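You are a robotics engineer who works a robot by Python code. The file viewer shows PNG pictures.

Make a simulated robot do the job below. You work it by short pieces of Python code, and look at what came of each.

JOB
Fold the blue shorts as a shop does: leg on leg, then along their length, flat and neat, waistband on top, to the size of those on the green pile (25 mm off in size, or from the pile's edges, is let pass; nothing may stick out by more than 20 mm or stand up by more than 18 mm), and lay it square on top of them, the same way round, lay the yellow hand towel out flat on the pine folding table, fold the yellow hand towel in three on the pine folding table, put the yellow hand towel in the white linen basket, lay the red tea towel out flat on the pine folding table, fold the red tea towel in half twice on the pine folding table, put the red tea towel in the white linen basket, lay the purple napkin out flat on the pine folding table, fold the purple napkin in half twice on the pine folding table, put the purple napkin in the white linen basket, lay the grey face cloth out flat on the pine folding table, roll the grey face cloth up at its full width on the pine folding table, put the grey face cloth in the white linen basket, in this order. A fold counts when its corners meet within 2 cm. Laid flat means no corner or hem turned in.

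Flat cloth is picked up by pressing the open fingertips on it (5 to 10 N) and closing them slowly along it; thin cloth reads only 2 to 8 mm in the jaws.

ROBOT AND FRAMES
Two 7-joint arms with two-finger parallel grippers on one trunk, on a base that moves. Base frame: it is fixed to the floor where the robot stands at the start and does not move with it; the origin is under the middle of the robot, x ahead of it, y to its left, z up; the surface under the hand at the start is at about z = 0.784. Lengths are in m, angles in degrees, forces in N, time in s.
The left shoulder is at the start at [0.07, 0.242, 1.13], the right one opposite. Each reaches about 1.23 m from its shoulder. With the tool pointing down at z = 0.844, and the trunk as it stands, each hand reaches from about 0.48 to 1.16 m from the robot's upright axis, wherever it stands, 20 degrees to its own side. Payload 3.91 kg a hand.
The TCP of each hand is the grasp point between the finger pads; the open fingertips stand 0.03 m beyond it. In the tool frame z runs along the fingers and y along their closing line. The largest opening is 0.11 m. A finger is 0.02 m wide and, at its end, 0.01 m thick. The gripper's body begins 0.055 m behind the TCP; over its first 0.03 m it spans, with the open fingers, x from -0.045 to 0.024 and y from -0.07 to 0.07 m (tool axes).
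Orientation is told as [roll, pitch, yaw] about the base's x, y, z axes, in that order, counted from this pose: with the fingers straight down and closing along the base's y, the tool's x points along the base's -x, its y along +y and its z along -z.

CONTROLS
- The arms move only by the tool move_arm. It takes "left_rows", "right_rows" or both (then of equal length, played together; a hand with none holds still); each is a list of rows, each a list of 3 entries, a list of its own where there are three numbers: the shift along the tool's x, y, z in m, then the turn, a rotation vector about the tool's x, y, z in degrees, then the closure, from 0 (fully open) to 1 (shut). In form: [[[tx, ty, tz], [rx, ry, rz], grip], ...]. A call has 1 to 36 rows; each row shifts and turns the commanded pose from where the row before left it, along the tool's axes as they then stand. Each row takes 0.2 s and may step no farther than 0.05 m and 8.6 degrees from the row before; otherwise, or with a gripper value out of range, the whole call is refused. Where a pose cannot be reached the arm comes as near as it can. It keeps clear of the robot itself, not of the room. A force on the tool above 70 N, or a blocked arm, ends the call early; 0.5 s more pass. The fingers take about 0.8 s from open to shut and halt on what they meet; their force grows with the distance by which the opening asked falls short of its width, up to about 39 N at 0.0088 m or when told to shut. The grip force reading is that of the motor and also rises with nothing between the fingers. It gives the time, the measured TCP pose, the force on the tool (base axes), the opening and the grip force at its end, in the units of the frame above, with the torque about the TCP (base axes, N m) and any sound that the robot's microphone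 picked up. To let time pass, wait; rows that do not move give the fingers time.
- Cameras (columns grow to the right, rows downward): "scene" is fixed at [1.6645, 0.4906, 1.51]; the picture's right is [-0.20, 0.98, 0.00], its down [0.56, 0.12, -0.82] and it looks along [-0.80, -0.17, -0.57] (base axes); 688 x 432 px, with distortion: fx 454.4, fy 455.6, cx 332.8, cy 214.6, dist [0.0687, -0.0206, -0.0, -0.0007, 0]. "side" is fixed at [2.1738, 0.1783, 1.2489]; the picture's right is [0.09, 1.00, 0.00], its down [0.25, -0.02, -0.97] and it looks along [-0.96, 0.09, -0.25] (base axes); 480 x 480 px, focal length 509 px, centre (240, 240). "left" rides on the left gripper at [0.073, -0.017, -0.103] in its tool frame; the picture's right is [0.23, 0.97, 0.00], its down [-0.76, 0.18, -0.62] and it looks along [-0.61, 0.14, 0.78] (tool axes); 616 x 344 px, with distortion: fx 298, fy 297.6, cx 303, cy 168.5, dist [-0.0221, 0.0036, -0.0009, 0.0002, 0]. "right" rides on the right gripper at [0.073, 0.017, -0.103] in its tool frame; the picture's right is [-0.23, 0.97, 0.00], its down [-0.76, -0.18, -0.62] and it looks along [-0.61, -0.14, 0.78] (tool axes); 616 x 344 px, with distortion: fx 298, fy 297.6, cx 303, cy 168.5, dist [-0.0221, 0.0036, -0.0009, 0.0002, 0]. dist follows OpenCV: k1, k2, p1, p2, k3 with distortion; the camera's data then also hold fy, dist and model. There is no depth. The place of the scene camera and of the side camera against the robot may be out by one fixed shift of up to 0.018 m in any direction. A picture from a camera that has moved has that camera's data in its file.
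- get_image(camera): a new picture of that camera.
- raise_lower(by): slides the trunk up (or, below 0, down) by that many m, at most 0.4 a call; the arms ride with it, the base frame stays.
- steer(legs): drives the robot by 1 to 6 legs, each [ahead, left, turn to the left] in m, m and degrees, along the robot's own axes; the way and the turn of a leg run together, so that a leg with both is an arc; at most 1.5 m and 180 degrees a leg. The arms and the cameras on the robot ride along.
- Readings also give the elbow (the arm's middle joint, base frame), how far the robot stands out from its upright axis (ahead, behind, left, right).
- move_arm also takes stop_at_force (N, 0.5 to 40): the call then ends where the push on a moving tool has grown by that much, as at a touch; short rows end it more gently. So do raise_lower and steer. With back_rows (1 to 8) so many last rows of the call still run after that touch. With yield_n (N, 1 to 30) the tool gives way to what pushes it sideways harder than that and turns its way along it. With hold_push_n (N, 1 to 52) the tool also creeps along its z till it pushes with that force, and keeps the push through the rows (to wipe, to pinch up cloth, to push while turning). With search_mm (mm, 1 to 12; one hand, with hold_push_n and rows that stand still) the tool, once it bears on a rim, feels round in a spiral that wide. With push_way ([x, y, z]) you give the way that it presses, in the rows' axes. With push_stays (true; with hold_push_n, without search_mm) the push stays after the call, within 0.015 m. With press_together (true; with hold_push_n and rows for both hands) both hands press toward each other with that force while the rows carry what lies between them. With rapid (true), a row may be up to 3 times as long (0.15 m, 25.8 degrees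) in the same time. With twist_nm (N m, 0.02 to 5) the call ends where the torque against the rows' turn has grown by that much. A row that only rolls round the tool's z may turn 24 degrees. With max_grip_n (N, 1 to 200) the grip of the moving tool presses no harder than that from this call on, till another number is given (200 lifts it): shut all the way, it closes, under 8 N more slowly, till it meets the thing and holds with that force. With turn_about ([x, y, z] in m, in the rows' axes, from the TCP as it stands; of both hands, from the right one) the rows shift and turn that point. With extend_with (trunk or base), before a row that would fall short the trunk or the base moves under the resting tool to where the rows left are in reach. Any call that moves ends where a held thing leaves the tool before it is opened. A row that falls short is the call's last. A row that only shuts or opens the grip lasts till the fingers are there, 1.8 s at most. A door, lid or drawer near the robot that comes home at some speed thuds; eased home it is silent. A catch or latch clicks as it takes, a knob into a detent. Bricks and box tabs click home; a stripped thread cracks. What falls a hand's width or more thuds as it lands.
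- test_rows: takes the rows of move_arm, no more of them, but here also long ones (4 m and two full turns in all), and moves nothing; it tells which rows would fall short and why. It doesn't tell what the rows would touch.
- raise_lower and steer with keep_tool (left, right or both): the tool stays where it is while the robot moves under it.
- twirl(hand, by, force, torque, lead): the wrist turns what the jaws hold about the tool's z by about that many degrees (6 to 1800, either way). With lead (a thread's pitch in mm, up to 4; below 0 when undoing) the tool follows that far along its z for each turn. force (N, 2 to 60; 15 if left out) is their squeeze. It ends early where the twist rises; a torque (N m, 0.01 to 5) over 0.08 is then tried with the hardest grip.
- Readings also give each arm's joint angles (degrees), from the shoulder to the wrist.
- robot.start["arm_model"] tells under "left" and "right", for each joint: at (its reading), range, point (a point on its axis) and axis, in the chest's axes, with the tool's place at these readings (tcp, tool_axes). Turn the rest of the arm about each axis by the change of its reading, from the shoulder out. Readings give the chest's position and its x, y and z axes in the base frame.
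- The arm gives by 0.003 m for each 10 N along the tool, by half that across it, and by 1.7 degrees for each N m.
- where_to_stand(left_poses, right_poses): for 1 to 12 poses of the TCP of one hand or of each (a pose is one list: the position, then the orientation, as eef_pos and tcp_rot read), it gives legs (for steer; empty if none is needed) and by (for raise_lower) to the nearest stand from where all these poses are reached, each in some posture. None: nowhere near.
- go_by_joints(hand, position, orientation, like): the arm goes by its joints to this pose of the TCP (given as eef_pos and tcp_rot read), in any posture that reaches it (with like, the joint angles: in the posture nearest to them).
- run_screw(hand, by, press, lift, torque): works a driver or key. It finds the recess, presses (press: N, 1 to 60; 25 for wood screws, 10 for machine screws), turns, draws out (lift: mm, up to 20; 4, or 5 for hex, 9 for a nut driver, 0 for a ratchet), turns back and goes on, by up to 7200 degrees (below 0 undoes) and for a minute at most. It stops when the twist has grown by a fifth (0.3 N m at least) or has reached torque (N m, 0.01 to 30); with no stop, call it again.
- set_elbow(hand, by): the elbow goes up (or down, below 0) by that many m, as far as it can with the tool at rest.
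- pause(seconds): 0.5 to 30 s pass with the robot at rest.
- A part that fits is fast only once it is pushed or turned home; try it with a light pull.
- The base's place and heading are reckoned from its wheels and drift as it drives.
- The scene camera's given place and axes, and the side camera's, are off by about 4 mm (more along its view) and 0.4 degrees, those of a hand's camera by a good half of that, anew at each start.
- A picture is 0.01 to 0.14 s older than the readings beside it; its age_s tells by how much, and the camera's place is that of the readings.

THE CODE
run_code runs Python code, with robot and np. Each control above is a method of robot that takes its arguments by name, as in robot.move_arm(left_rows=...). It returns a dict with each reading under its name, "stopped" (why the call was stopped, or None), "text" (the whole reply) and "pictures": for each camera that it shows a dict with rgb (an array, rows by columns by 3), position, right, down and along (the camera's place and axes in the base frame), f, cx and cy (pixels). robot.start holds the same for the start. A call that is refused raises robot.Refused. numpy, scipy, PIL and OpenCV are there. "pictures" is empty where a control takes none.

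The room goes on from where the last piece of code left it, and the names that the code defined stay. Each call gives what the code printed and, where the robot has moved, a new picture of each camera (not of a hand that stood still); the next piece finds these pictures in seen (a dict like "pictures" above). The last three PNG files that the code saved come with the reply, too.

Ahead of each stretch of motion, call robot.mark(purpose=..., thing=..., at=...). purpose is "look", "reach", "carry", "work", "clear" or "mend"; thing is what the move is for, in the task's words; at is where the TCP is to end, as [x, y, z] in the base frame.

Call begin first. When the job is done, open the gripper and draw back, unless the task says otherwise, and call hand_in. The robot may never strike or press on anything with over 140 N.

Request:
begin()

```text
The code runs in /workdir/runs/start0.
time: 0.0
left_eef_pos: [0.6088, 0.5848, 1.0851]
left_tcp_rot: [-0.1, -0.1, -0.1]
left_ft_force: [1.1, -0.4, -0.9]
left_ft_torque: [0.04, 0.0, 0.01]
left_grip_width: 0.1103
left_grasp_force: 0.1
left_joint angles: [48.5, 75.9, -25.5, 109.8, 89.0, -115.8, 28.3]
left_elbow: [0.2027, 0.7606, 1.058]
right_eef_pos: [0.6317, -0.096, 1.0617]
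right_tcp_rot: [-0.1, 0.0, 0.0]
right_ft_force: [0.2, -0.6, 1.2]
right_ft_torque: [-0.02, 0.03, -0.04]
right_grip_width: 0.11
right_grasp_force: 0.0
right_joint angles: [76.3, 36.3, -60.0, 118.2, -89.4, 114.3, -100.8]
right_elbow: [0.5168, -0.5362, 1.0394]
trunk travel left (down, up): [-0.575, 0.365]
robot x, y, heading: [0.0035, 0.0003, 0.0]
stands out: [0.685, 0.271, 0.855, 0.627]
chest position: [-0.0072, 0.0028, 1.1299]
chest axes: [[1.0, 0.0, 0.0062], [0.0, 1.0, -0.0023], [-0.0062, 0.0023, 1.0]]
at 0 s; pictures: scene, right, left, side
```

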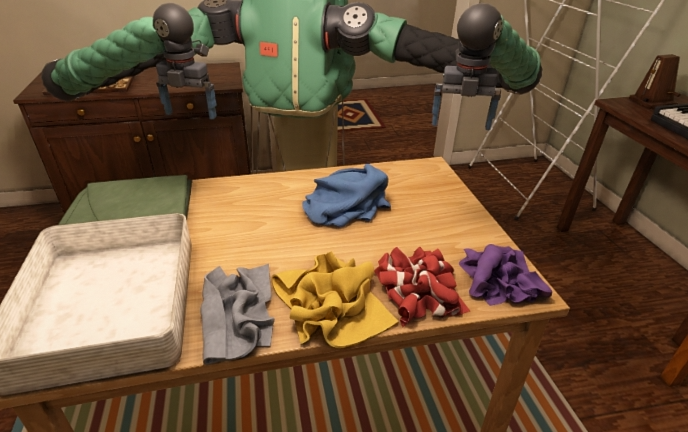

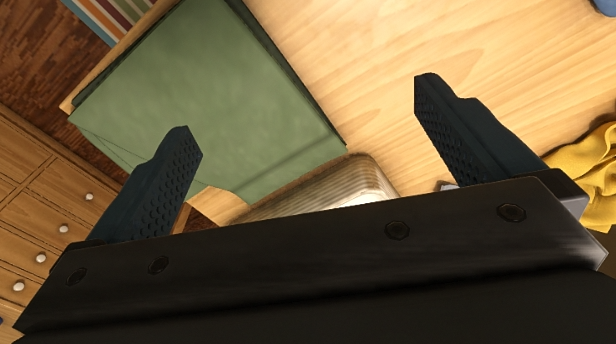

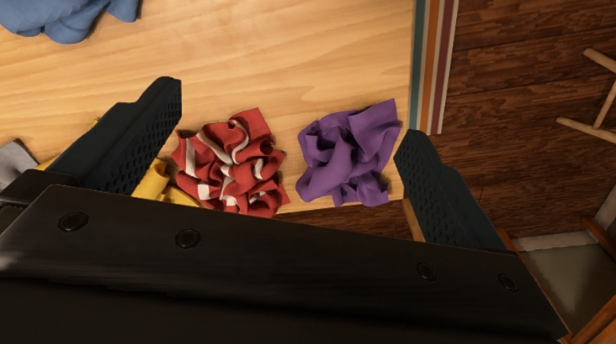

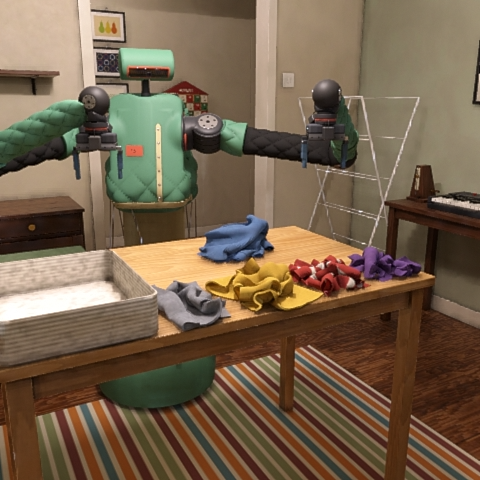

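```python
import numpy as np, cv2, json
from PIL import Image
st=robot.start
print(st.keys())
for k,v in st['pictures'].items():
    print(k,{a:(b if a!='rgb' else b.shape) for a,b in v.items()})
print(st['arm_model'])
print(st['text'])
print([m for m in dir(robot) if not m.startswith('_')])
```

```text
dict_keys(['stopped', 'text', 'time', 'left_eef_pos', 'left_tcp_rot', 'left_ft_force', 'left_ft_torque', 'left_grip_width', 'left_grasp_force', 'left_joint angles', 'left_elbow', 'right_eef_pos', 'right_tcp_rot', 'right_ft_force', 'right_ft_torque', 'right_grip_width', 'right_grasp_force', 'right_joint angles', 'right_elbow', 'trunk travel left (down, up)', 'robot x, y, heading', 'stands out', 'chest position', 'chest axes', 'pictures', 'arm_model'])
scene {'position': array([1.6645, 0.4906, 1.51  ]), 'right': array([-0.2023,  0.9793,  0.    ]), 'down': array([ 0.5597,  0.1157, -0.8206]), 'along': array([-0.8036, -0.166 , -0.5716]), 'f': 454.4, 'cx': 332.8, 'cy': 214.6, 'fy': 455.6, 'dist': array([ 0.0687, -0.0206, -0.    , -0.0007,  0.    ]), 'model': 'radial', 'age_s': 0.08, 'rgb': (432, 688, 3)}
right {'position': array([ 0.5588, -0.0777,  1.1644]), 'right': array([2.271e-01, 9.738e-01, 5.000e-04]), 'down': array([ 0.7609, -0.1778,  0.624 ]), 'along': array([ 0.6078, -0.1413, -0.7814]), 'f': 298.0, 'cx': 303.0, 'cy': 168.5, 'fy': 297.6, 'dist': array([-0.0221,  0.0036, -0.0009,  0.0002,  0.    ]), 'model': 'radial', 'age_s': 0.077, 'rgb': (344, 616, 3)}
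left {'position': array([0.535, 0.568, 1.19 ]), 'right': array([-0.2265,  0.974 , -0.0017]), 'down': array([0.762 , 0.1783, 0.6227]), 'along': array([ 0.6068,  0.1398, -0.7825]), 'f': 298.0, 'cx': 303.0, 'cy': 168.5, 'fy': 297.6, 'dist': array([-0.0221,  0.0036, -0.0009,  0.0002,  0.    ]), 'model': 'radial', 'age_s': 0.096, 'rgb': (344, 616, 3)}
side {'position': array([2.1738, 0.1783, 1.2489]), 'right': array([0.0937, 0.9956, 0.    ]), 'down': array([ 0.2522, -0.0237, -0.9674]), 'along': array([-0.9631,  0.0906, -0.2533]), 'f': 508.9, 'cx': 240.0, 'cy': 240.0, 'age_s': 0.106, 'rgb': (480, 480, 3)}
{'left': {'at': [48.55, 75.89, -25.52, 109.8, 89.03, -115.82, 28.29], 'range': [[-66.0, 170.0], [-23.0, 147.0], [-147.0, 147.0], [2.0, 144.0], [-164.0, 164.0], [-115.0, 115.0], [-172.0, 172.0]], 'point': [[0.0769, 0.1532, -0.0015], [0.0769, 0.2399, -0.0013], [0.1064, 0.3973, -0.0273], [0.2091, 0.7606, -0.0733], [0.3544, 0.7247, -0.0061], [0.6251, 0.5793, 0.1382], [0.6244, 0.5795, 0.0832]], 'axis': [[0.0, -1.0, -0.0023], [0.6666, -0.0017, 0.7454], [-0.1818, -0.9702, 0.1603], [0.3652, -0.2179, -0.9051], [-0.7974, 0.4284, -0.4249], [-0.4741, -0.8805, 0.002], [0.0114, -0.0039, 0.9999]], 'slides': [False, False, False, False, False, False, False], 'tcp': [0.6229, 0.58, -0.0518], 'tool_axes': [[-0.9999, 0.0002, 0.0114], [0.0003, 1.0, 0.0039], [-0.0114, 0.0039, -0.9999]]}, 'right': {'at': [76.28, 36.28, -59.98, 118.2, -89.43, 114.3, -100.81], 'range': [[-66.0, 170.0], [-23.0, 147.0], [-147.0, 147.0], [2.0, 144.0], [-164.0, 164.0], [-115.0, 115.0], [-172.0, 172.0]], 'point': [[0.0769, -0.1585, -0.0022], [0.0769, -0.2451, -0.0024], [0.2038, -0.3411, -0.0344], [0.5228, -0.539, -0.0957], [0.5873, -0.4034, -0.0298], [0.6469, -0.1, 0.1102], [0.6463, -0.0998, 0.0552]], 'axis': [[0.0, -1.0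, -0.0023], [-0.2431, 0.0023, -0.97], [0.7819, -0.5913, -0.1974], [-0.0767, -0.4055, 0.9109], [0.1757, 0.8938, 0.4127], [-0.9822, 0.1876, 0.0117], [-0.0113, 0.0035, -0.9999]], 'slides': [False, False, False, False, False, False, False], 'tcp': [0.6448, -0.0993, -0.0798], 'tool_axes': [[-0.9999, 0.0001, 0.0113], [0.0001, 1.0, 0.0035], [-0.0113, 0.0035, -0.9999]]}}
time: 0.0
left_eef_pos: [0.6088, 0.5848, 1.0851]
left_tcp_rot: [-0.1, -0.1, -0.1]
left_ft_force: [1.1, -0.4, -0.9]
left_ft_torque: [0.04, 0.0, 0.01]
left_grip_width: 0.1103
left_grasp_force: 0.1
left_joint angles: [48.5, 75.9, -25.5, 109.8, 89.0, -115.8, 28.3]
left_elbow: [0.2027, 0.7606, 1.058]
right_eef_pos: [0.6317, -0.096, 1.0617]
right_tcp_rot: [-0.1, 0.0, 0.0]
right_ft_force: [0.2, -0.6, 1.2]
right_ft_torque: [-0.02, 0.03, -0.04]
right_grip_width: 0.11
right_grasp_force: 0.0
right_joint angles: [76.3, 36.3, -60.0, 118.2, -89.4, 114.3, -100.8]
right_elbow: [0.5168, -0.5362, 1.0394]
trunk travel left (down, up): [-0.575, 0.365]
robot x, y, heading: [0.0035, 0.0003, 0.0]
stands out: [0.685, 0.271, 0.855, 0.627]
chest position: [-0.0072, 0.0028, 1.1299]
chest axes: [[1.0, 0.0, 0.0062], [0.0, 1.0, -0.0023], [-0.0062, 0.0023, 1.0]]
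['Refused', 'start']
at 0 s; pictures: none, as the robot has not moved
```

```python
import os
from scipy.spatial.transform import Rotation as Rot
ZT=0.784
def camR(c): return np.array([c['right'],c['down'],c['along']],float)
def camK(c):
    return np.array([[c['f'],0,c['cx']],[0,c.get('fy',c['f']),c['cy']],[0,0,1.]]), np.array(c.get('dist',np.zeros(5)),float)
def proj(c,P):
    P=np.asarray(P,float); sh=P.shape[:-1]
    X=(P.reshape(-1,3)-c['position'])@camR(c).T
    K,d=camK(c)
    z=np.where(X[:,2]>1e-4,X[:,2],np.nan)
    x=X[:,0]/z;y=X[:,1]/z;r2=x*x+y*y
    rad=1+d[0]*r2+d[1]*r2**2+d[4]*r2**3
    xd=x*rad+2*d[2]*x*y+d[3]*(r2+2*x*x); yd=y*rad+d[2]*(r2+2*y*y)+2*d[3]*x*y
    u=K[0,0]*xd+K[0,2]; v=K[1,1]*yd+K[1,2]
    u=np.where(r2<2.2,u,np.nan)
    return np.stack([u,v],-1).reshape(sh+(2,))
def ray(c,uv):
    K,d=camK(c)
    p=cv2.undistortPoints(np.array(uv,float).reshape(-1,1,2),K,d).reshape(-1,2)
    D=np.c_[p,np.ones(len(p))]@camR(c)
    return D/np.linalg.norm(D,axis=1,keepdims=True)
def onz(c,uv,z=None):
    z=ZT if z is None else z
    D=ray(c,uv); t=(z-c['position'][2])/D[:,2]
    return (c['position']+D*t[:,None]).squeeze()
def tri(obs):
    A=np.zeros((3,3));b=np.zeros(3)
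    for c,uv in obs:
        d=ray(c,[uv])[0];M=np.eye(3)-np.outer(d,d);A+=M;b+=M@c['position']
    P=np.linalg.solve(A,b)
    return P,[np.round(proj(c,P)-uv,1).tolist() for c,uv in obs]
def top(c,x0,x1,y0,y1,res=0.001,z=None,grid=0.05,name=None):
    # picture as seen by the robot: up=+x, left=+y
    z=ZT if z is None else z
    xs=np.arange(x1,x0,-res); ys=np.arange(y1,y0,-res)
    Y,X=np.meshgrid(ys,xs)
    uv=proj(c,np.stack([X,Y,np.full_like(X,z)],-1)).astype(np.float32)
    uv=np.nan_to_num(uv,nan=-10)
    im=cv2.remap(np.ascontiguousarray(c['rgb']),uv[...,0],uv[...,1],cv2.INTER_CUBIC)
    if grid:
        ov=im.copy()
        for x in np.arange(np.ceil(x0/grid)*grid,x1,grid):
            r=int(round((x1-x)/res)); cv2.line(ov,(0,r),(im.shape[1],r),(0,255,255),1)
        for y in np.arange(np.ceil(y0/grid)*grid,y1,grid):
            q=int(round((y1-y)/res)); cv2.line(ov,(q,0),(q,im.shape[0]),(0,255,255),1)
        im=cv2.addWeighted(ov,0.3,im,0.7,0)
        for x in np.arange(np.ceil(x0/grid)*grid,x1,grid):
            r=int(round((x1-x)/res)); cv2.putText(im,'%.2f'%x,(2,r-2),0,0.38,(0,0,0),2);cv2.putText(im,'%.2f'%x,(2,r-2),0,0.38,(255,255,255),1)
        for y in np.arange(np.ceil(y0/grid)*grid,y1,grid):
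            q=int(round((y1-y)/res)); cv2.putText(im,'%.2f'%y,(q-14,11),0,0.38,(0,0,0),2);cv2.putText(im,'%.2f'%y,(q-14,11),0,0.38,(255,255,255),1)
    if name: Image.fromarray(im).save(name)
    return im
def crop(c,u0,u1,v0,v1,s=5,name=None,tick=10,gamma=1.0):
    im=np.ascontiguousarray(c['rgb'][v0:v1,u0:u1])
    if gamma!=1: im=(255*(im/255.)**gamma).astype(np.uint8)
    im=cv2.resize(im,None,fx=s,fy=s,interpolation=cv2.INTER_CUBIC)
    if tick:
      for u in range((u0//tick+1)*tick,u1,tick):
        q=int((u-u0+.5)*s); cv2.line(im,(q,0),(q,6),(0,255,255),1)
        if u%(2*tick)==0: cv2.putText(im,str(u),(q-12,18),0,0.4,(0,255,255),1)
      for v in range((v0//tick+1)*tick,v1,tick):
        q=int((v-v0+.5)*s); cv2.line(im,(0,q),(6,q),(0,255,255),1)
        if v%(2*tick)==0: cv2.putText(im,str(v),(8,q+4),0,0.4,(0,255,255),1)
    if name: Image.fromarray(im).save(name)
    return im
P0=st['pictures']
top(P0['scene'],0.3,1.2,-0.5,0.85,res=0.001,name='a.png')
crop(P0['scene'],280,420,150,245,8,'b.png')
crop(P0['scene'],40,220,160,260,6,'c.png',gamma=0.8)
```

```text
at 0 s; pictures: a.png, b.png, c.png
```

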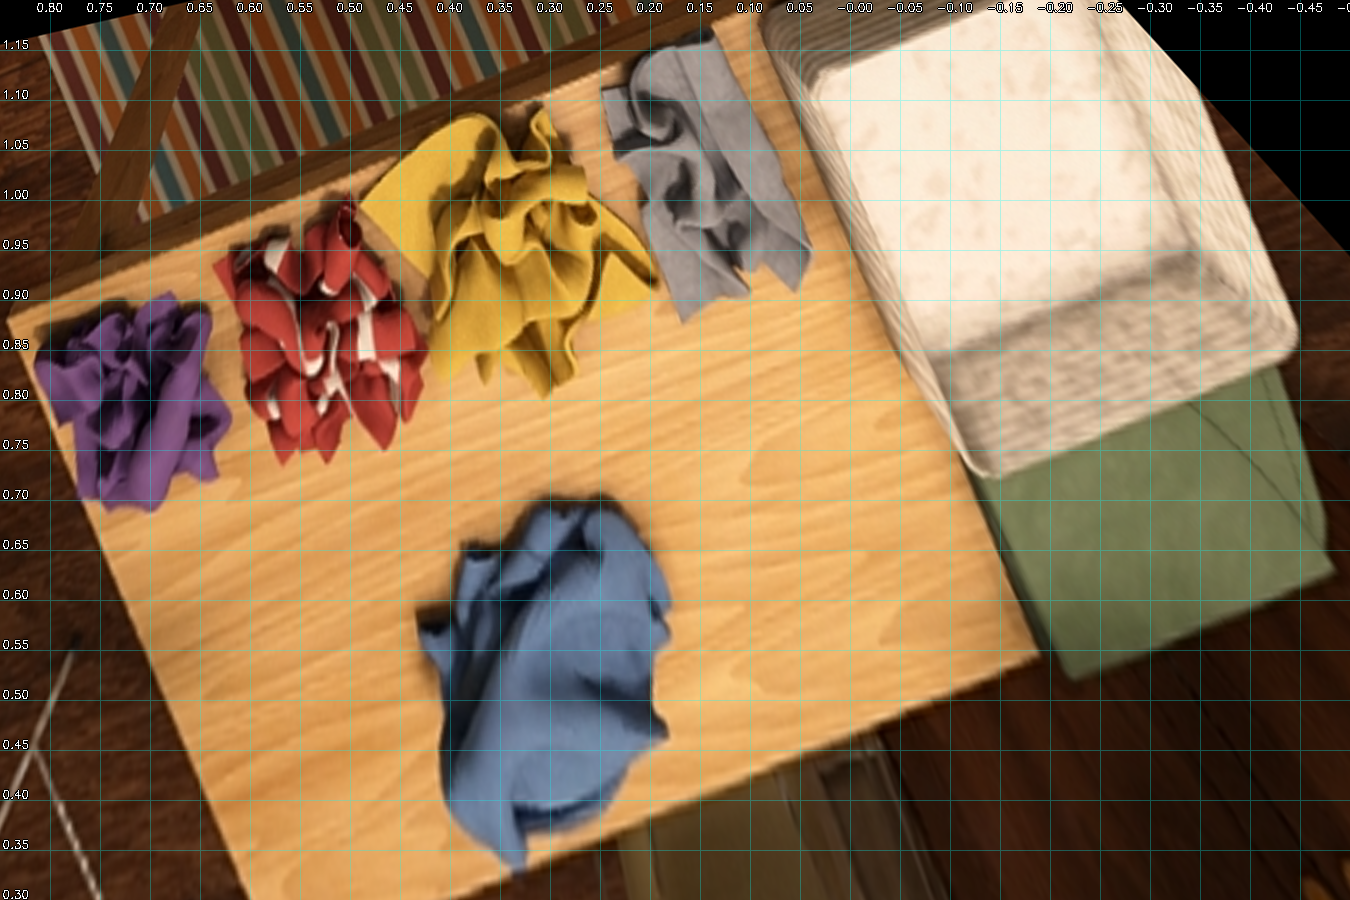

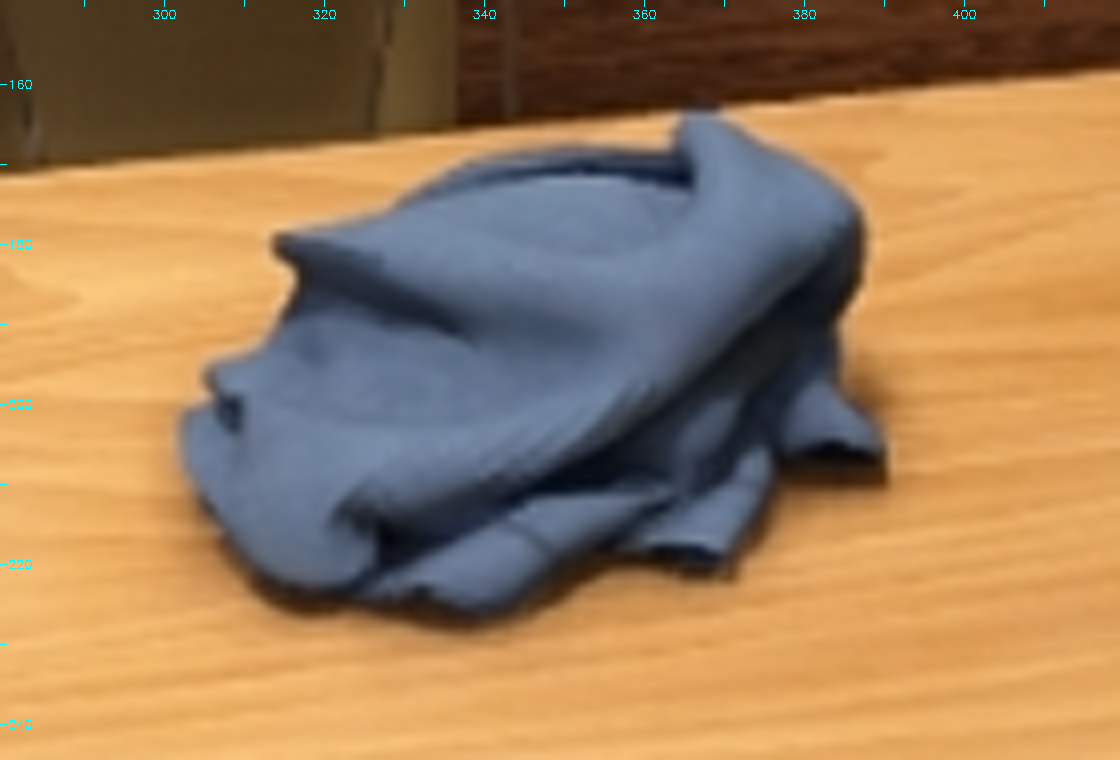

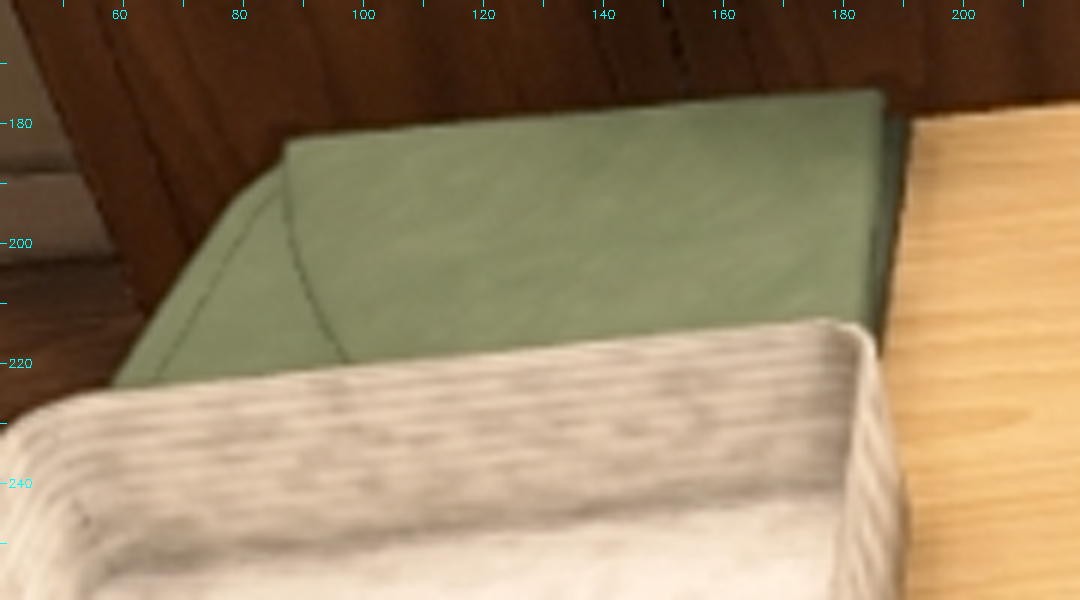

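```python
top(P0['right'],0.4,1.1,-0.65,0.35,res=0.001,name='a.png')
top(P0['left'],0.4,1.1,0.0,1.0,res=0.001,name='b.png')
crop(P0['right'],40,400,0,240,4,'c.png',tick=20,gamma=0.8)
```

```text
at 0 s; pictures: a.png, b.png, c.png
```

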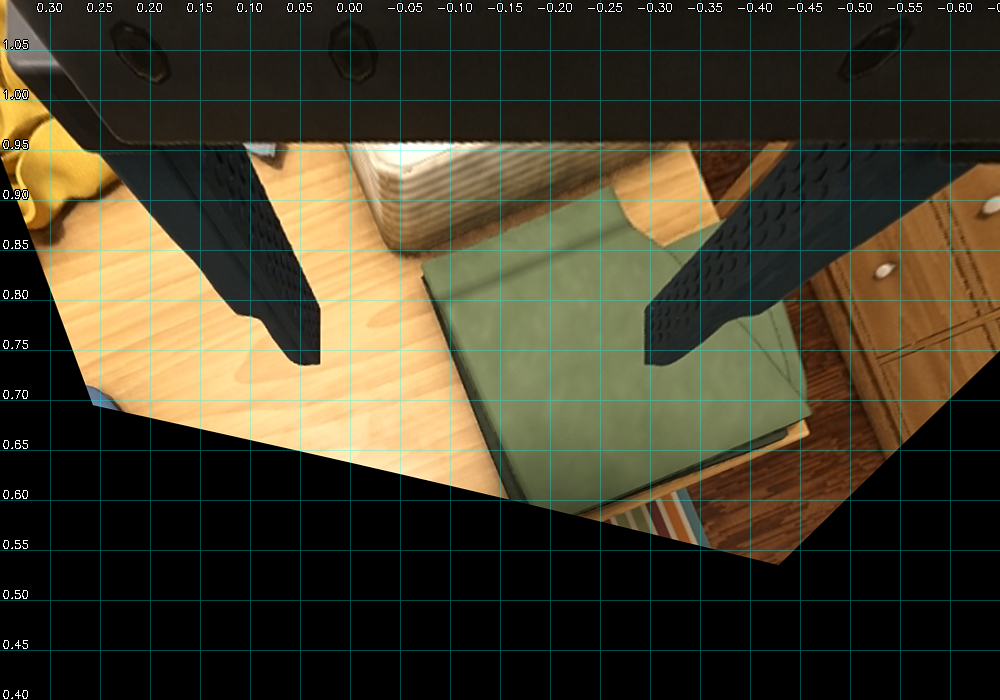

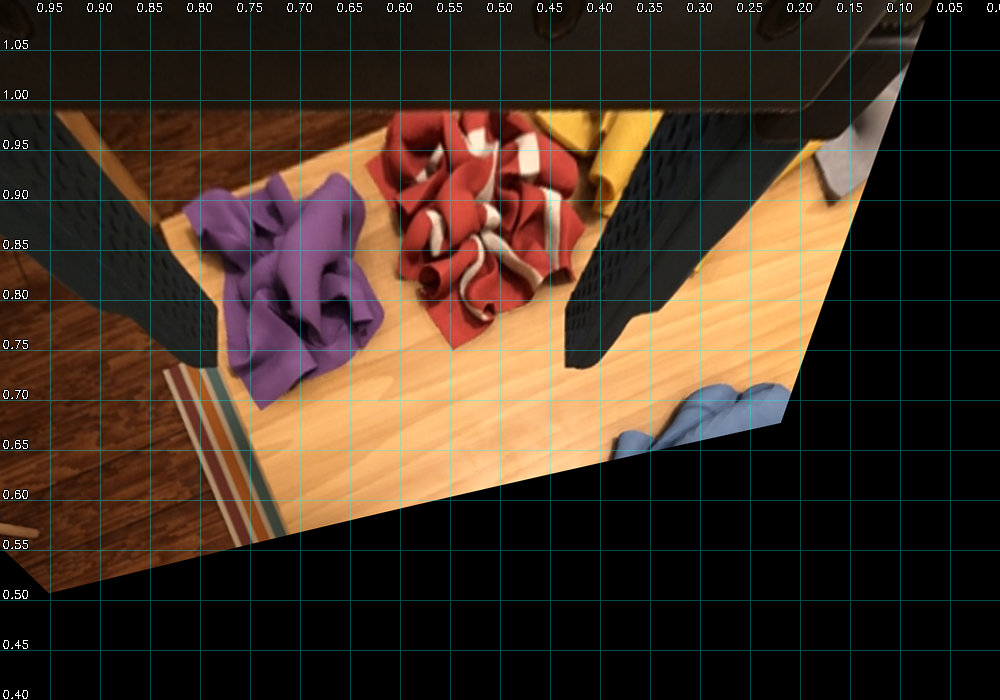

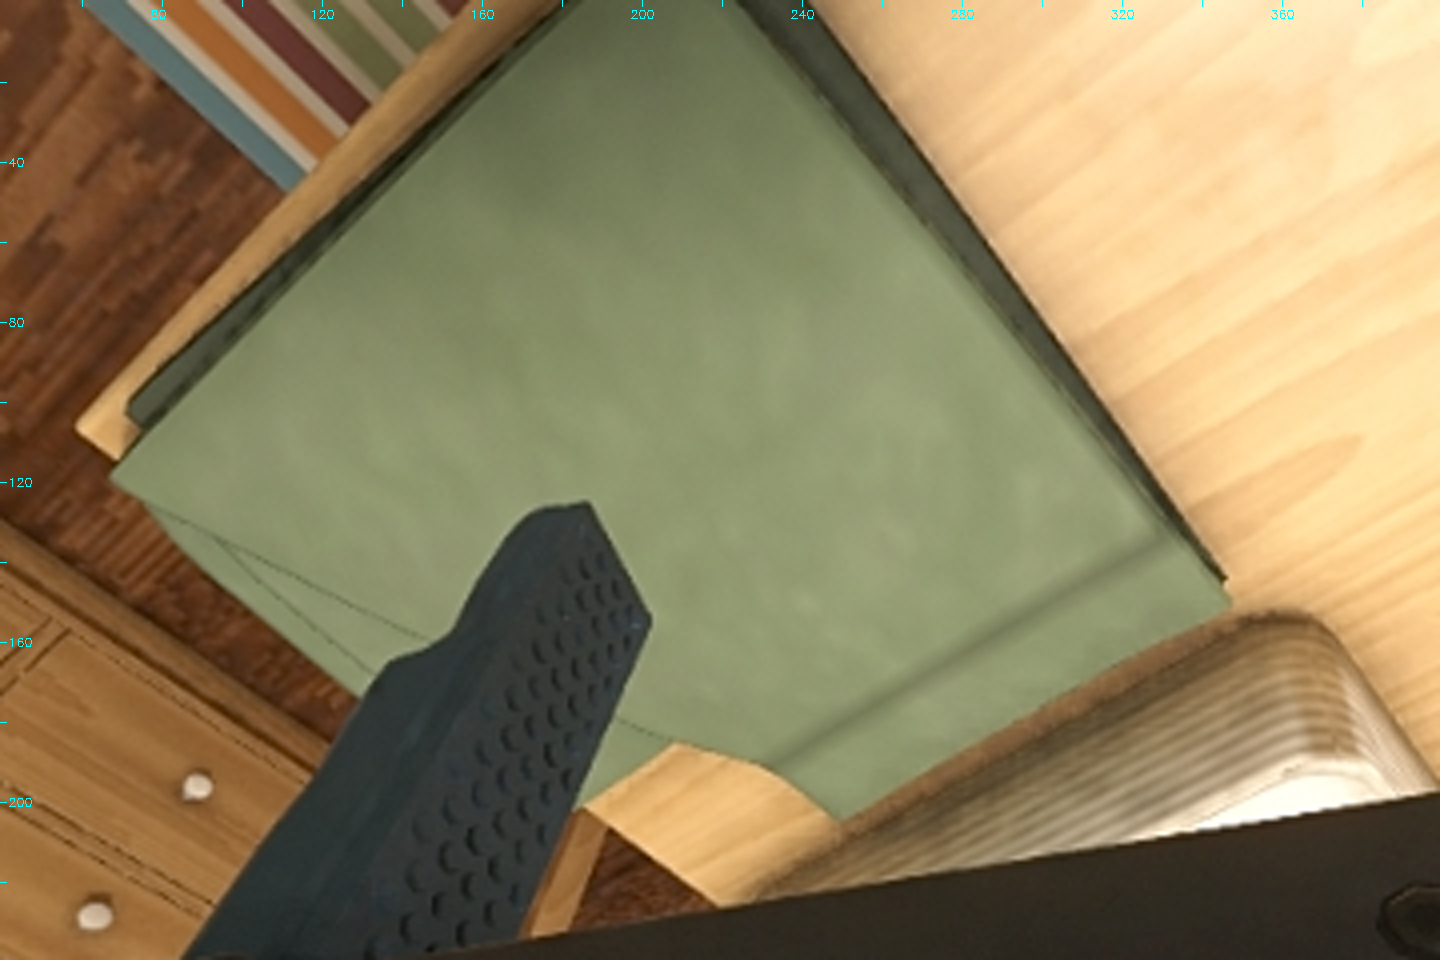

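```python
import time
sc=P0['scene']; sd=P0['side']
print('airer feet',onz(sc,[(472,165),(520,215),(595,207),(537,155)],0).round(2))
print('piano legs',onz(sc,[(562,230),(617,222)],0).round(2))
print('sideboard',onz(sc,[(247,170),(70,200)],0).round(2))
print(tri([(sc,(568,310)),(sd,(433,275))]))
print(tri([(sc,(442,157)),(sd,(296,226))]))
def stack(cam,n=6):
    L=[robot.get_image(camera=cam)['pictures'][cam] for i in range(n)]
    c=dict(L[0]); c['rgb']=np.mean([l['rgb'] for l in L],0).round().astype(np.uint8); return c
t=time.time(); S=stack('scene'); D=stack('side'); print(time.time()-t)
crop(D,180,300,200,275,10,'a.png',gamma=0.8)
crop(S,190,570,230,370,4,'b.png',gamma=0.8,tick=20)
Image.fromarray(cv2.resize(S['rgb'],None,fx=2,fy=2,interpolation=cv2.INTER_CUBIC)).save('c.png')
```

```text
airer feet [[-1.23  0.86  0.  ]
 [-0.67  1.11  0.  ]
 [-0.84  1.54  0.  ]
 [-1.47  1.31  0.  ]]
piano legs [[-0.57  1.31  0.  ]
 [-0.71  1.62  0.  ]]
sideboard [[-0.85 -0.62  0.  ]
 [-0.29 -1.51  0.  ]]
(array([0.90885881, 0.82856493, 0.80397889]), [[-0.9, -0.4], [0.6, 0.1]])
(array([0.27089617, 0.57407959, 0.80084756]), [[0.6, 0.5], [-0.6, -0.3]])
6.152850151062012
at 0 s; pictures: a.png, b.png, c.png
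```

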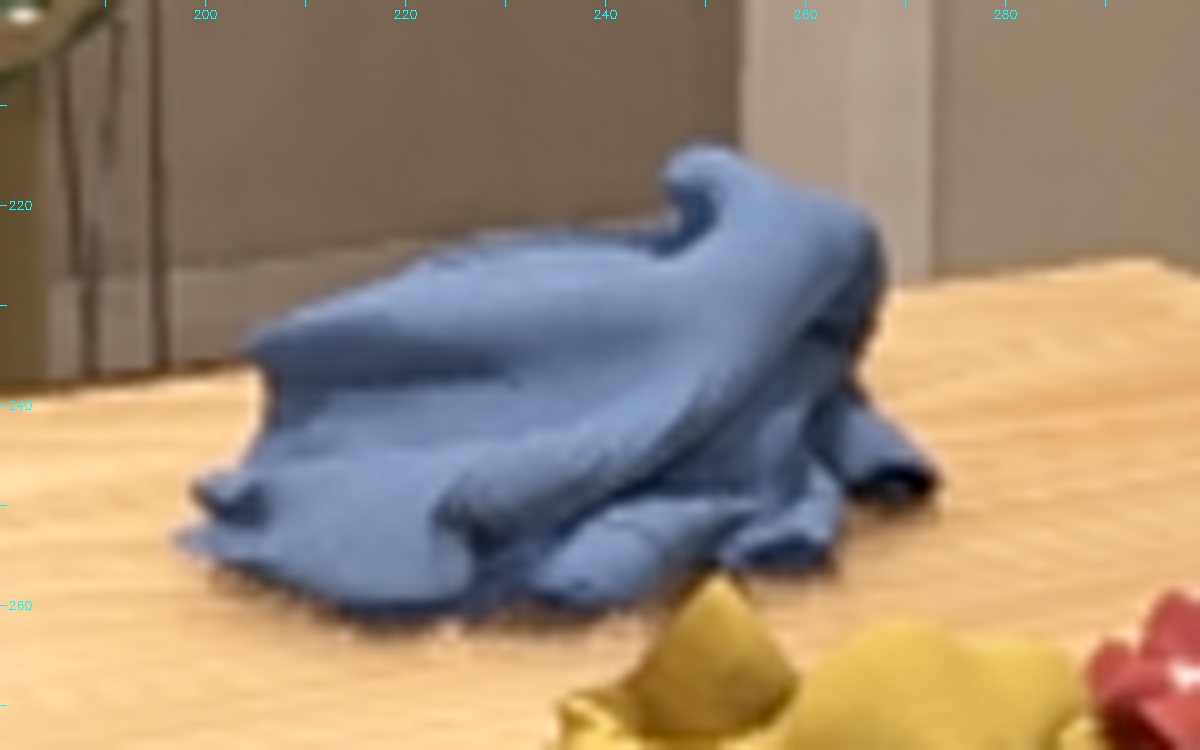

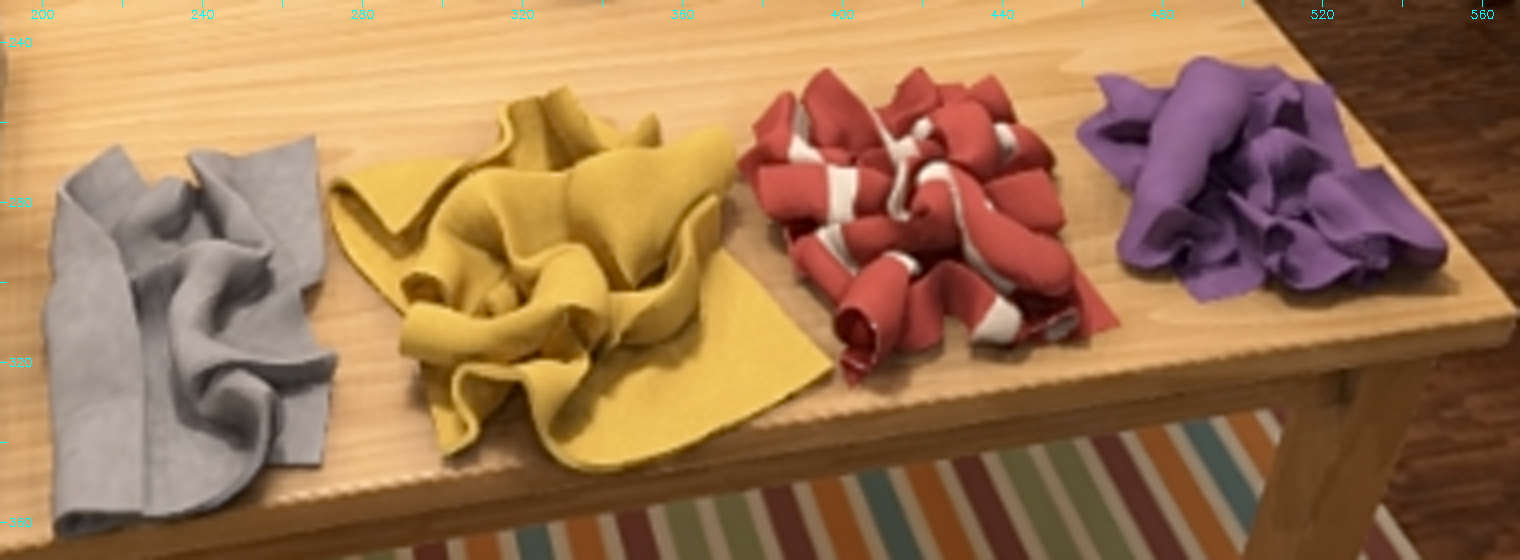

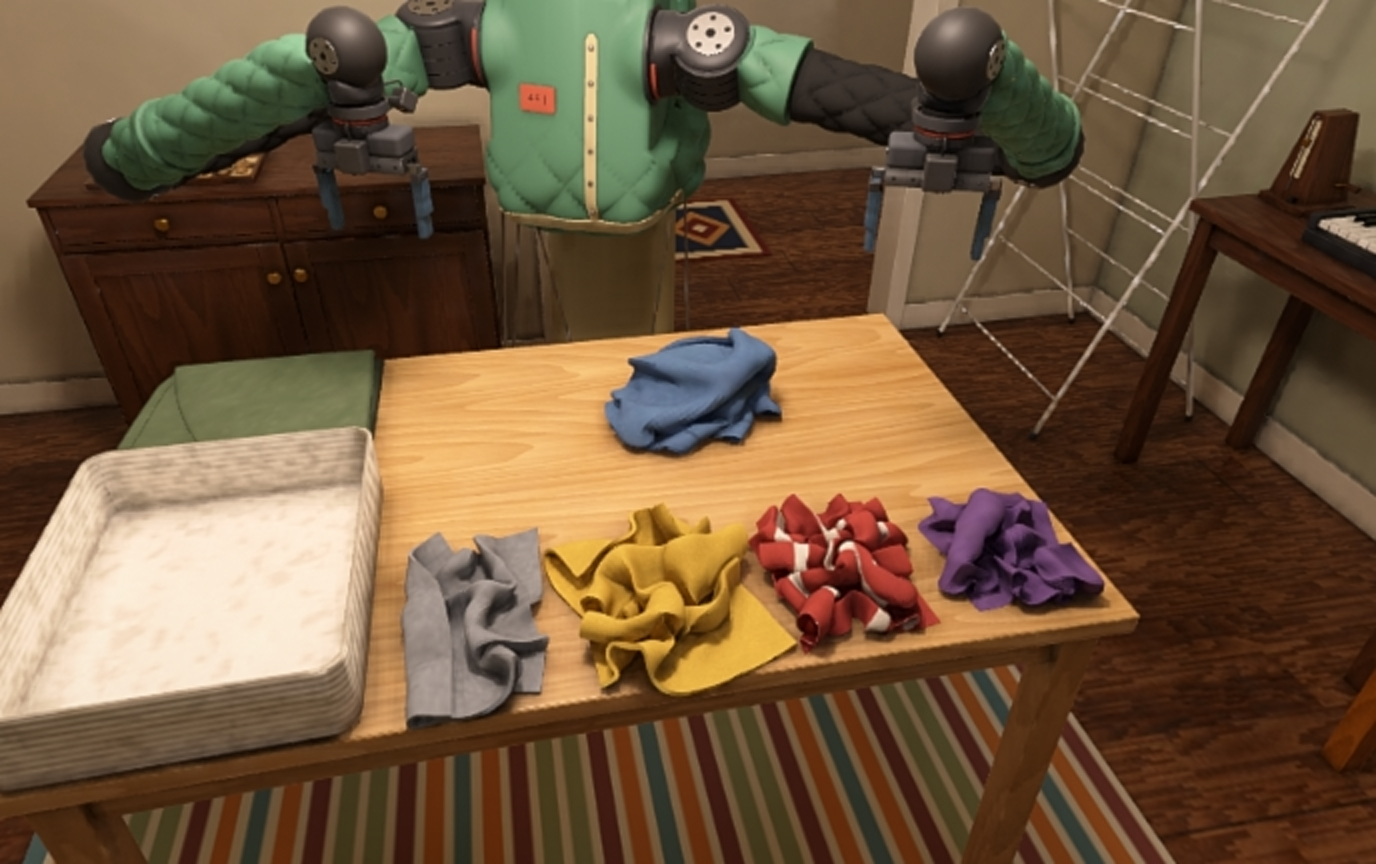

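```python
R0=np.diag([-1.,1,-1])
def toolR(rpy): return Rot.from_euler('xyz',rpy,degrees=True).as_matrix()@R0
def rpy_of(R): return Rot.from_matrix(R@R0.T).as_euler('xyz',degrees=True)
def tips(r,h):
    p=np.array(r[h+'_eef_pos']);R=toolR(r[h+'_tcp_rot']);w=r[h+'_grip_width']/2
    return [p+R@np.array([0,s*(w+0.005),0.03]) for s in(-1,1)]
ims=[]
for c in (S,D):
    row=[]
    for h in('right','left'):
        for T in tips(st,h):
            uv=proj(c,T); print(h,T.round(3),uv.round(1))
            u0,v0=int(uv[0])-15,int(uv[1])-20
            im=crop(c,u0,u0+30,v0,v0+36,10,tick=5,gamma=0.6)
            cv2.circle(im,(int((uv[0]-u0+.5)*10),int((uv[1]-v0+.5)*10)),3,(255,0,0),-1)
            row.append(im)
    ims.append(np.hstack(row))
Image.fromarray(np.vstack(ims)).save('a.png')
```

```text
right [ 0.632 -0.156  1.032] [171.6 115.4]
right [ 0.632 -0.036  1.032] [214.8 119.6]
left [0.609 0.525 1.055] [435.1 125.8]
left [0.609 0.645 1.055] [487.2 129.9]
right [ 0.632 -0.156  1.032] [ 79.1 182.4]
right [ 0.632 -0.036  1.032] [120.2 181.9]
left [0.609 0.525 1.055] [303.5 170.9]
left [0.609 0.645 1.055] [341.2 170.6]
at 0 s; pictures: a.png
```

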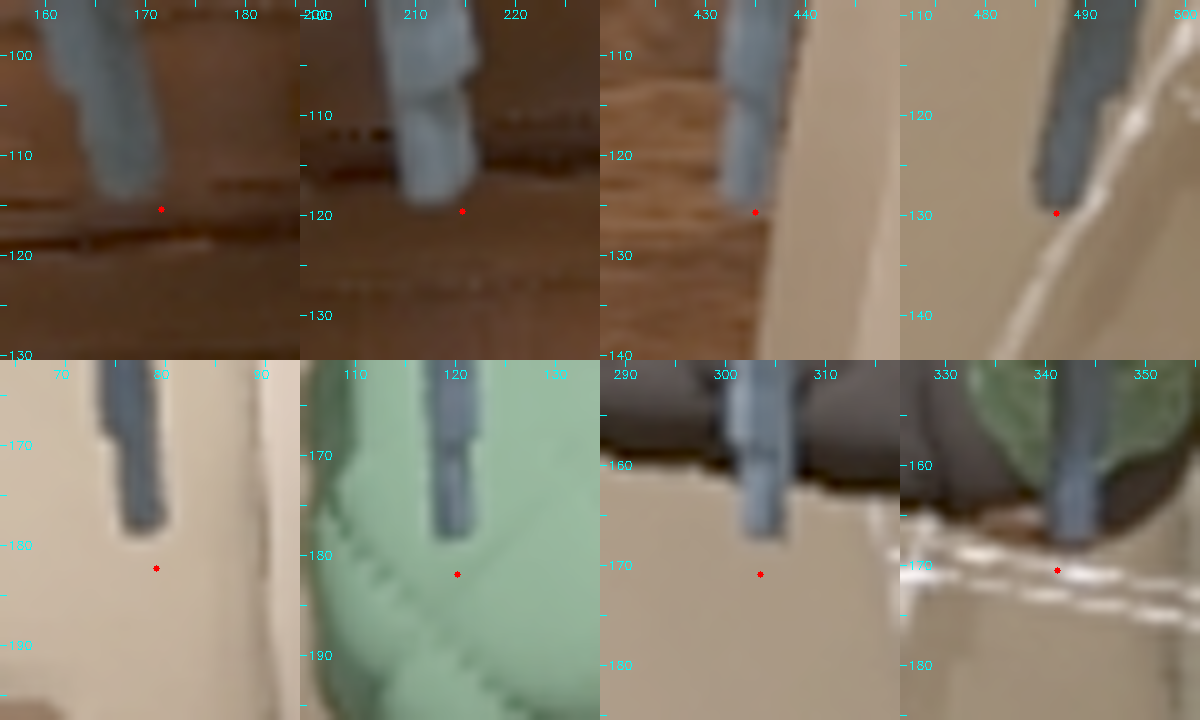

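```python
from scipy.interpolate import PchipInterpolator
from scipy.spatial.transform import Slerp
TH=21.8
def Rz(a): return Rot.from_euler('z',a,degrees=True).as_matrix()
def Ry(a): return Rot.from_euler('y',a,degrees=True).as_matrix()
def Rx(a): return Rot.from_euler('x',a,degrees=True).as_matrix()
Wm=Rz(TH)   # table frame -> base frame
def toB(p): return Wm@np.asarray(p,float)
def toT(p): return Wm.T@np.asarray(p,float)
def camT(c):
    d=dict(c)
    for k in('position','right','down','along'): d[k]=toT(c[k])
    return d
def ori(yaw=0,pitch=0,roll=0): return Rz(yaw)@Ry(pitch)@Rx(roll)@R0
def mark(purpose,thing,at): robot.mark(purpose=purpose,thing=thing,at=[float(x) for x in toB(at).round(3)])
def meas(r,h): return toT(r[h+'_eef_pos']), Wm.T@toolR(r[h+'_tcp_rot'])
def rep(r):
    print('t',r['time'],'stopped:',r['stopped'])
    for h in('left','right'):
        if h+'_eef_pos' not in r: continue
        p,R=meas(r,h); e=Rot.from_matrix(R@R0.T).as_euler('ZYX',degrees=True)
        print(h[0].upper(),p.round(4),'ypr',e.round(1),'F',toT(r[h+'_ft_force']).round(1),'w',r[h+'_grip_width'],'g',r[h+'_grasp_force'],'q',np.round(r[h+'_joint angles']).astype(int).tolist(),'elb',toT(r[h+'_elbow']).round(2))
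    print('chest',toT(r['chest position']).round(3))
    known=('time','left_','right_','trunk travel','robot x','stands out','chest')
    for l in r['text'].split('\n'):
        if l.strip() and not l.startswith(known): print('  >',l)
mark('reach','blue shorts',[0.62,-0.18,1.06])
r=robot.steer(legs=[[0.0,-0.08,21.8]])
last=r
rep(r); print(r['robot x, y, heading'])
```

```text
t 2.1 stopped: None
L [0.5932 0.5071 1.0861] ypr [-0.1 -0.1 -0.1] F [0.6 0.4 0.3] w 0.1103 g 0.0 q [48, 76, -26, 110, 89, -116, 28] elb [0.19 0.68 1.06]
R [ 0.6151 -0.1732  1.0615] ypr [-0.   0.  -0.2] F [-0.5 -0.7  0.9] w 0.11 g 0.0 q [76, 36, -60, 118, -90, 114, -101] elb [ 0.5  -0.61  1.04]
chest [-0.023 -0.075  1.132]
[0.0161, -0.0785, 21.6]
at 2 s; pictures: scene, right, left, side
```

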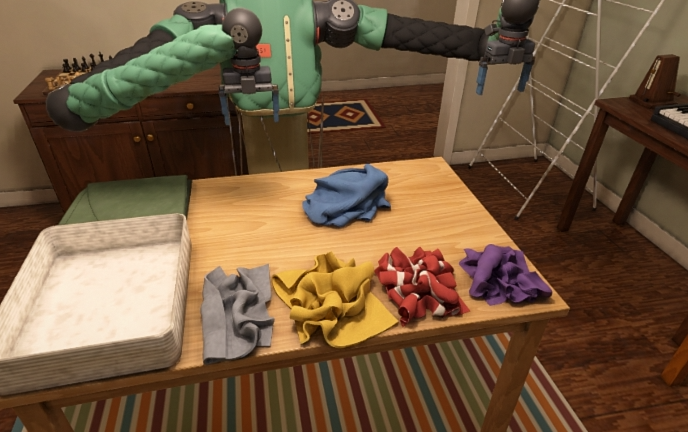

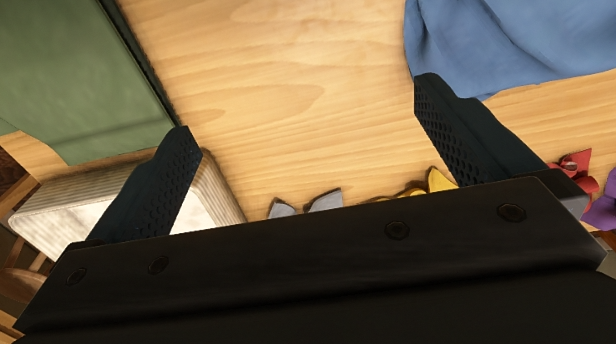

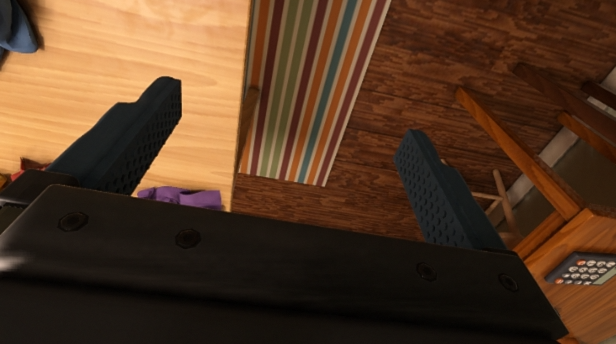

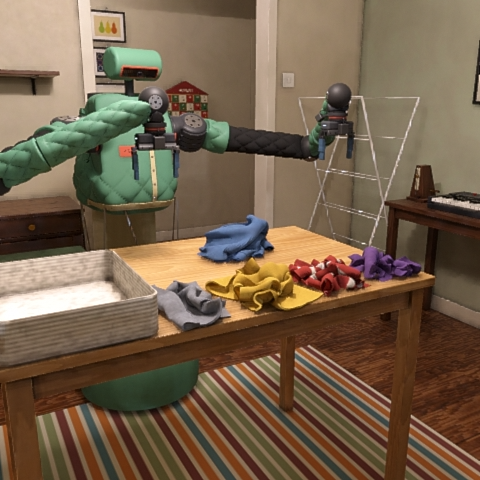

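```python
AM=st['arm_model']
def fk(h,q,chest=None):
    m=AM[h]; R=np.eye(3); t=np.zeros(3); pts=[]
    for i in range(7):
        a=np.array(m['axis'][i]);a/=np.linalg.norm(a);p=np.array(m['point'][i])
        pts.append(R@p+t)
        Ri=Rot.from_rotvec(a*np.radians(q[i]-m['at'][i])).as_matrix()
        t=R@(p-Ri@p)+t; R=R@Ri
    return R@np.array(m['tcp'])+t, R@np.array(m['tool_axes']).T, pts
CMD={}
def sync(r=None,hands=('left','right')):
    r=r or last
    for h in hands:
        p,R=meas(r,h); g=CMD[h][2] if h in CMD else 0.0
        CMD[h]=[p,R,g]
sync()
def gw(w): return float(np.clip(1-w/0.11,0,1))
def plan(wps,v=0.2,w=36,ease=True):
    """wps: list of dicts {'left':(p,R,g),'right':(p,R,g),'n':min rows,'v':speed}; None keeps the value. returns poses per row"""
    hands=[h for h in('left','right') if any(h in k for k in wps)]
    K={h:[[np.array(CMD[h][0]),CMD[h][1],CMD[h][2]]] for h in hands}; T=[0.]
    for k in wps:
        dt=0.2*k.get('n',0.3)
        for h in hands:
            p0,Ra,g0=K[h][-1]; e=list(k.get(h,(None,None,None)))+[None]*2
            p=p0 if e[0] is None else np.array(e[0],float); R=Ra if e[1] is None else e[1]; g=g0 if e[2] is None else e[2]
            K[h].append([p,R,g])
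            dt=max(dt,np.linalg.norm(p-p0)/k.get('v',v),np.degrees(Rot.from_matrix(Ra.T@R).magnitude())/w,abs(g-g0)*0.8)
        T.append(T[-1]+dt)
    T=np.array(T); n=max(1,int(np.ceil(T[-1]/0.2+(1 if ease and T[-1]>0.4 else 0)-1e-6)))
    while True:
        wt=np.ones(n)
        if ease and n>=3: wt[0]=wt[-1]=0.5
        s=np.clip(np.cumsum(wt)/wt.sum()*T[-1],0,T[-1]); out={}; ok=True
        for h in hands:
            Pk=np.array([k[0] for k in K[h]])
            P=PchipInterpolator(T,Pk)(s) if len(T)>2 else Pk[0]+np.outer(s/T[-1],Pk[1]-Pk[0])
            Rs=Slerp(T,Rot.from_matrix([k[1] for k in K[h]]))(s).as_matrix()
            G=np.interp(s,T,[k[2] for k in K[h]])
            out[h]=[(P[i],Rs[i],float(G[i])) for i in range(n)]
            rr=rows_of(h,out[h])
            if max(np.linalg.norm(x[0]) for x in rr)>0.0495 or max(np.linalg.norm(x[1]) for x in rr)>8.5: ok=False
        if ok: return out
        n+=1
def rows_of(h,poses,start=None):
    p0,Ra=(start or CMD[h])[:2]; rows=[]
    for p,R,g in poses:
        rows.append([(Ra.T@(p-p0)).tolist(),Rot.from_matrix(Ra.T@R).as_rotvec(degrees=True).tolist(),float(np.clip(g,0,1))]); p0,Ra=p,R
    return rows
def test(out):
    n=len(next(iter(out.values()))); idx=np.unique(np.round(np.linspace(0,n-1,min(n,36))).astype(int))
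    r=robot.test_rows(**{h+'_rows':rows_of(h,[out[h][i] for i in idx]) for h in out})
    return r['text']
def play(out,quiet=False,**kw):
    global last
    n=len(next(iter(out.values())))
    for i in range(0,n,36):
        r=robot.move_arm(**{h+'_rows':rows_of(h,out[h][i:i+36]) for h in out},**kw); last=r
        for h in out: CMD[h]=list(out[h][i:i+36][-1])
        if r['stopped']:
            sync(r,list(out)); break
    if not quiet: rep(r)
    for h in out:
        p,R=meas(r,h); e=np.linalg.norm(p-CMD[h][0]); a=np.degrees(Rot.from_matrix(R.T@CMD[h][1]).magnitude())
        if e>0.0025 or a>1.2: print('  ! off',h,(p-CMD[h][0]).round(4),round(a,1))
    return r
for h in('left','right'):
    p,R,_=fk(h,last[h+'_joint angles']); A=np.array(last['chest axes']).T
    print(toT(A@p+last['chest position']).round(3),meas(last,h)[0].round(3))
print(test(plan([{'left':([0.6,0.36,1.0],ori(-75),0),'right':([0.6,-0.17,1.0],ori(75),0)}])))
print(test(plan([{'right':([0.6,-0.17,1.0],ori(60),0)}])))
print(test(plan([{'right':([0.6,-0.17,1.0],ori(90),0)}])))
print(test(plan([{'right':([0.8,-0.17,0.82],ori(90),0)}])))
```

```text
[0.6   0.505 1.082] [0.593 0.507 1.086]
[ 0.622 -0.174  1.056] [ 0.615 -0.173  1.062]
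every row is in reach
every row is in reach
right hand would fall short: row 12, 13, 14 (row 12: joint 7 at its end (1 is at the shoulder); short by 0.004 m and 7.0 degrees; another posture of the arm reaches the last pose; with extend_with the robot looks for a place from which the rows are in reach)
right hand would fall short: row 10, 11, 12, 13, 14 (row 10: joint 7 at its end (1 is at the shoulder); short by 0.022 m and 7.0 degrees; another posture of the arm reaches the last pose; with extend_with the robot looks for a place from which the rows are in reach)
at 2 s; pictures: scene, side
```

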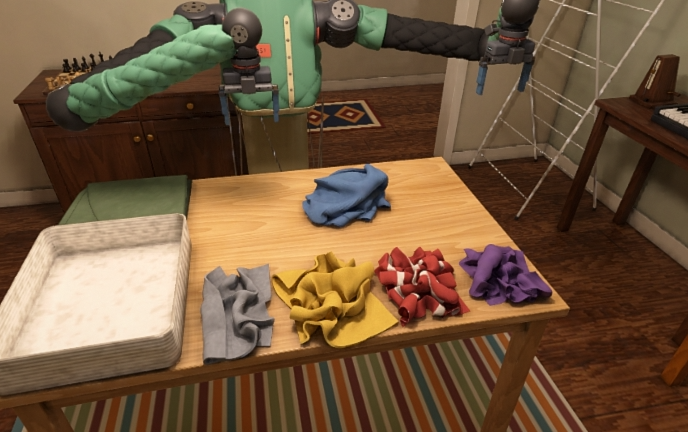

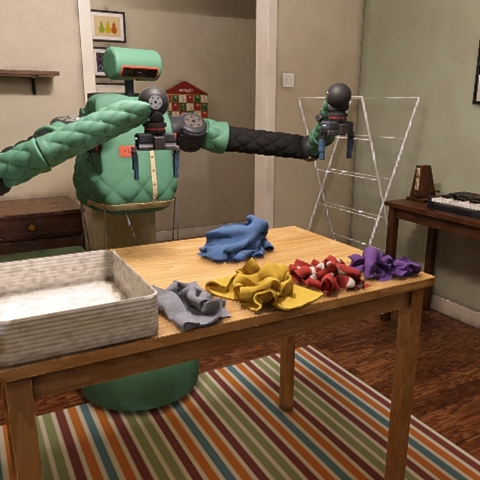

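```python
mark('reach','blue shorts',[0.60,0.23,1.01])
o=plan([{'left':([0.61,0.24,1.01],ori(-80),0),'right':([0.53,-0.05,1.01],ori(45),0)}])
r=play(o)
def hand(h,n=2): return camT(stack(h,n))
L1=hand('left');R1=hand('right')
crop(L1,0,616,0,260,2,'a.png',tick=20,gamma=0.8);crop(R1,0,616,0,260,2,'b.png',tick=20,gamma=0.8)
```

```text
t 5.9 stopped: None
L [0.6126 0.2388 1.0069] ypr [-79.7   0.2   0.2] F [ 0.6 -0.1 -0.7] w 0.1103 g 0.2 q [72, 61, -60, 122, 90, -106, -22] elb [0.33 0.63 1.05]
R [ 0.5313 -0.0514  1.0078] ypr [45.1 -0.3 -0. ] F [ 0.1  0.3 -0.2] w 0.11 g 0.1 q [88, 29, -80, 124, -86, 98, -130] elb [ 0.55 -0.55  1.12]
chest [-0.021 -0.075  1.13 ]
  > left joints allow a turn about the tool's z of: [150.0, -190.0]
  > right joints allow a turn about the tool's z of: [300.0, -40.0]
  ! off left [ 0.0026 -0.0012 -0.0031] 0.4
  ! off right [ 0.0013 -0.0014 -0.0022] 0.3
at 6 s; pictures: scene, right, left, side, a.png, b.png
```

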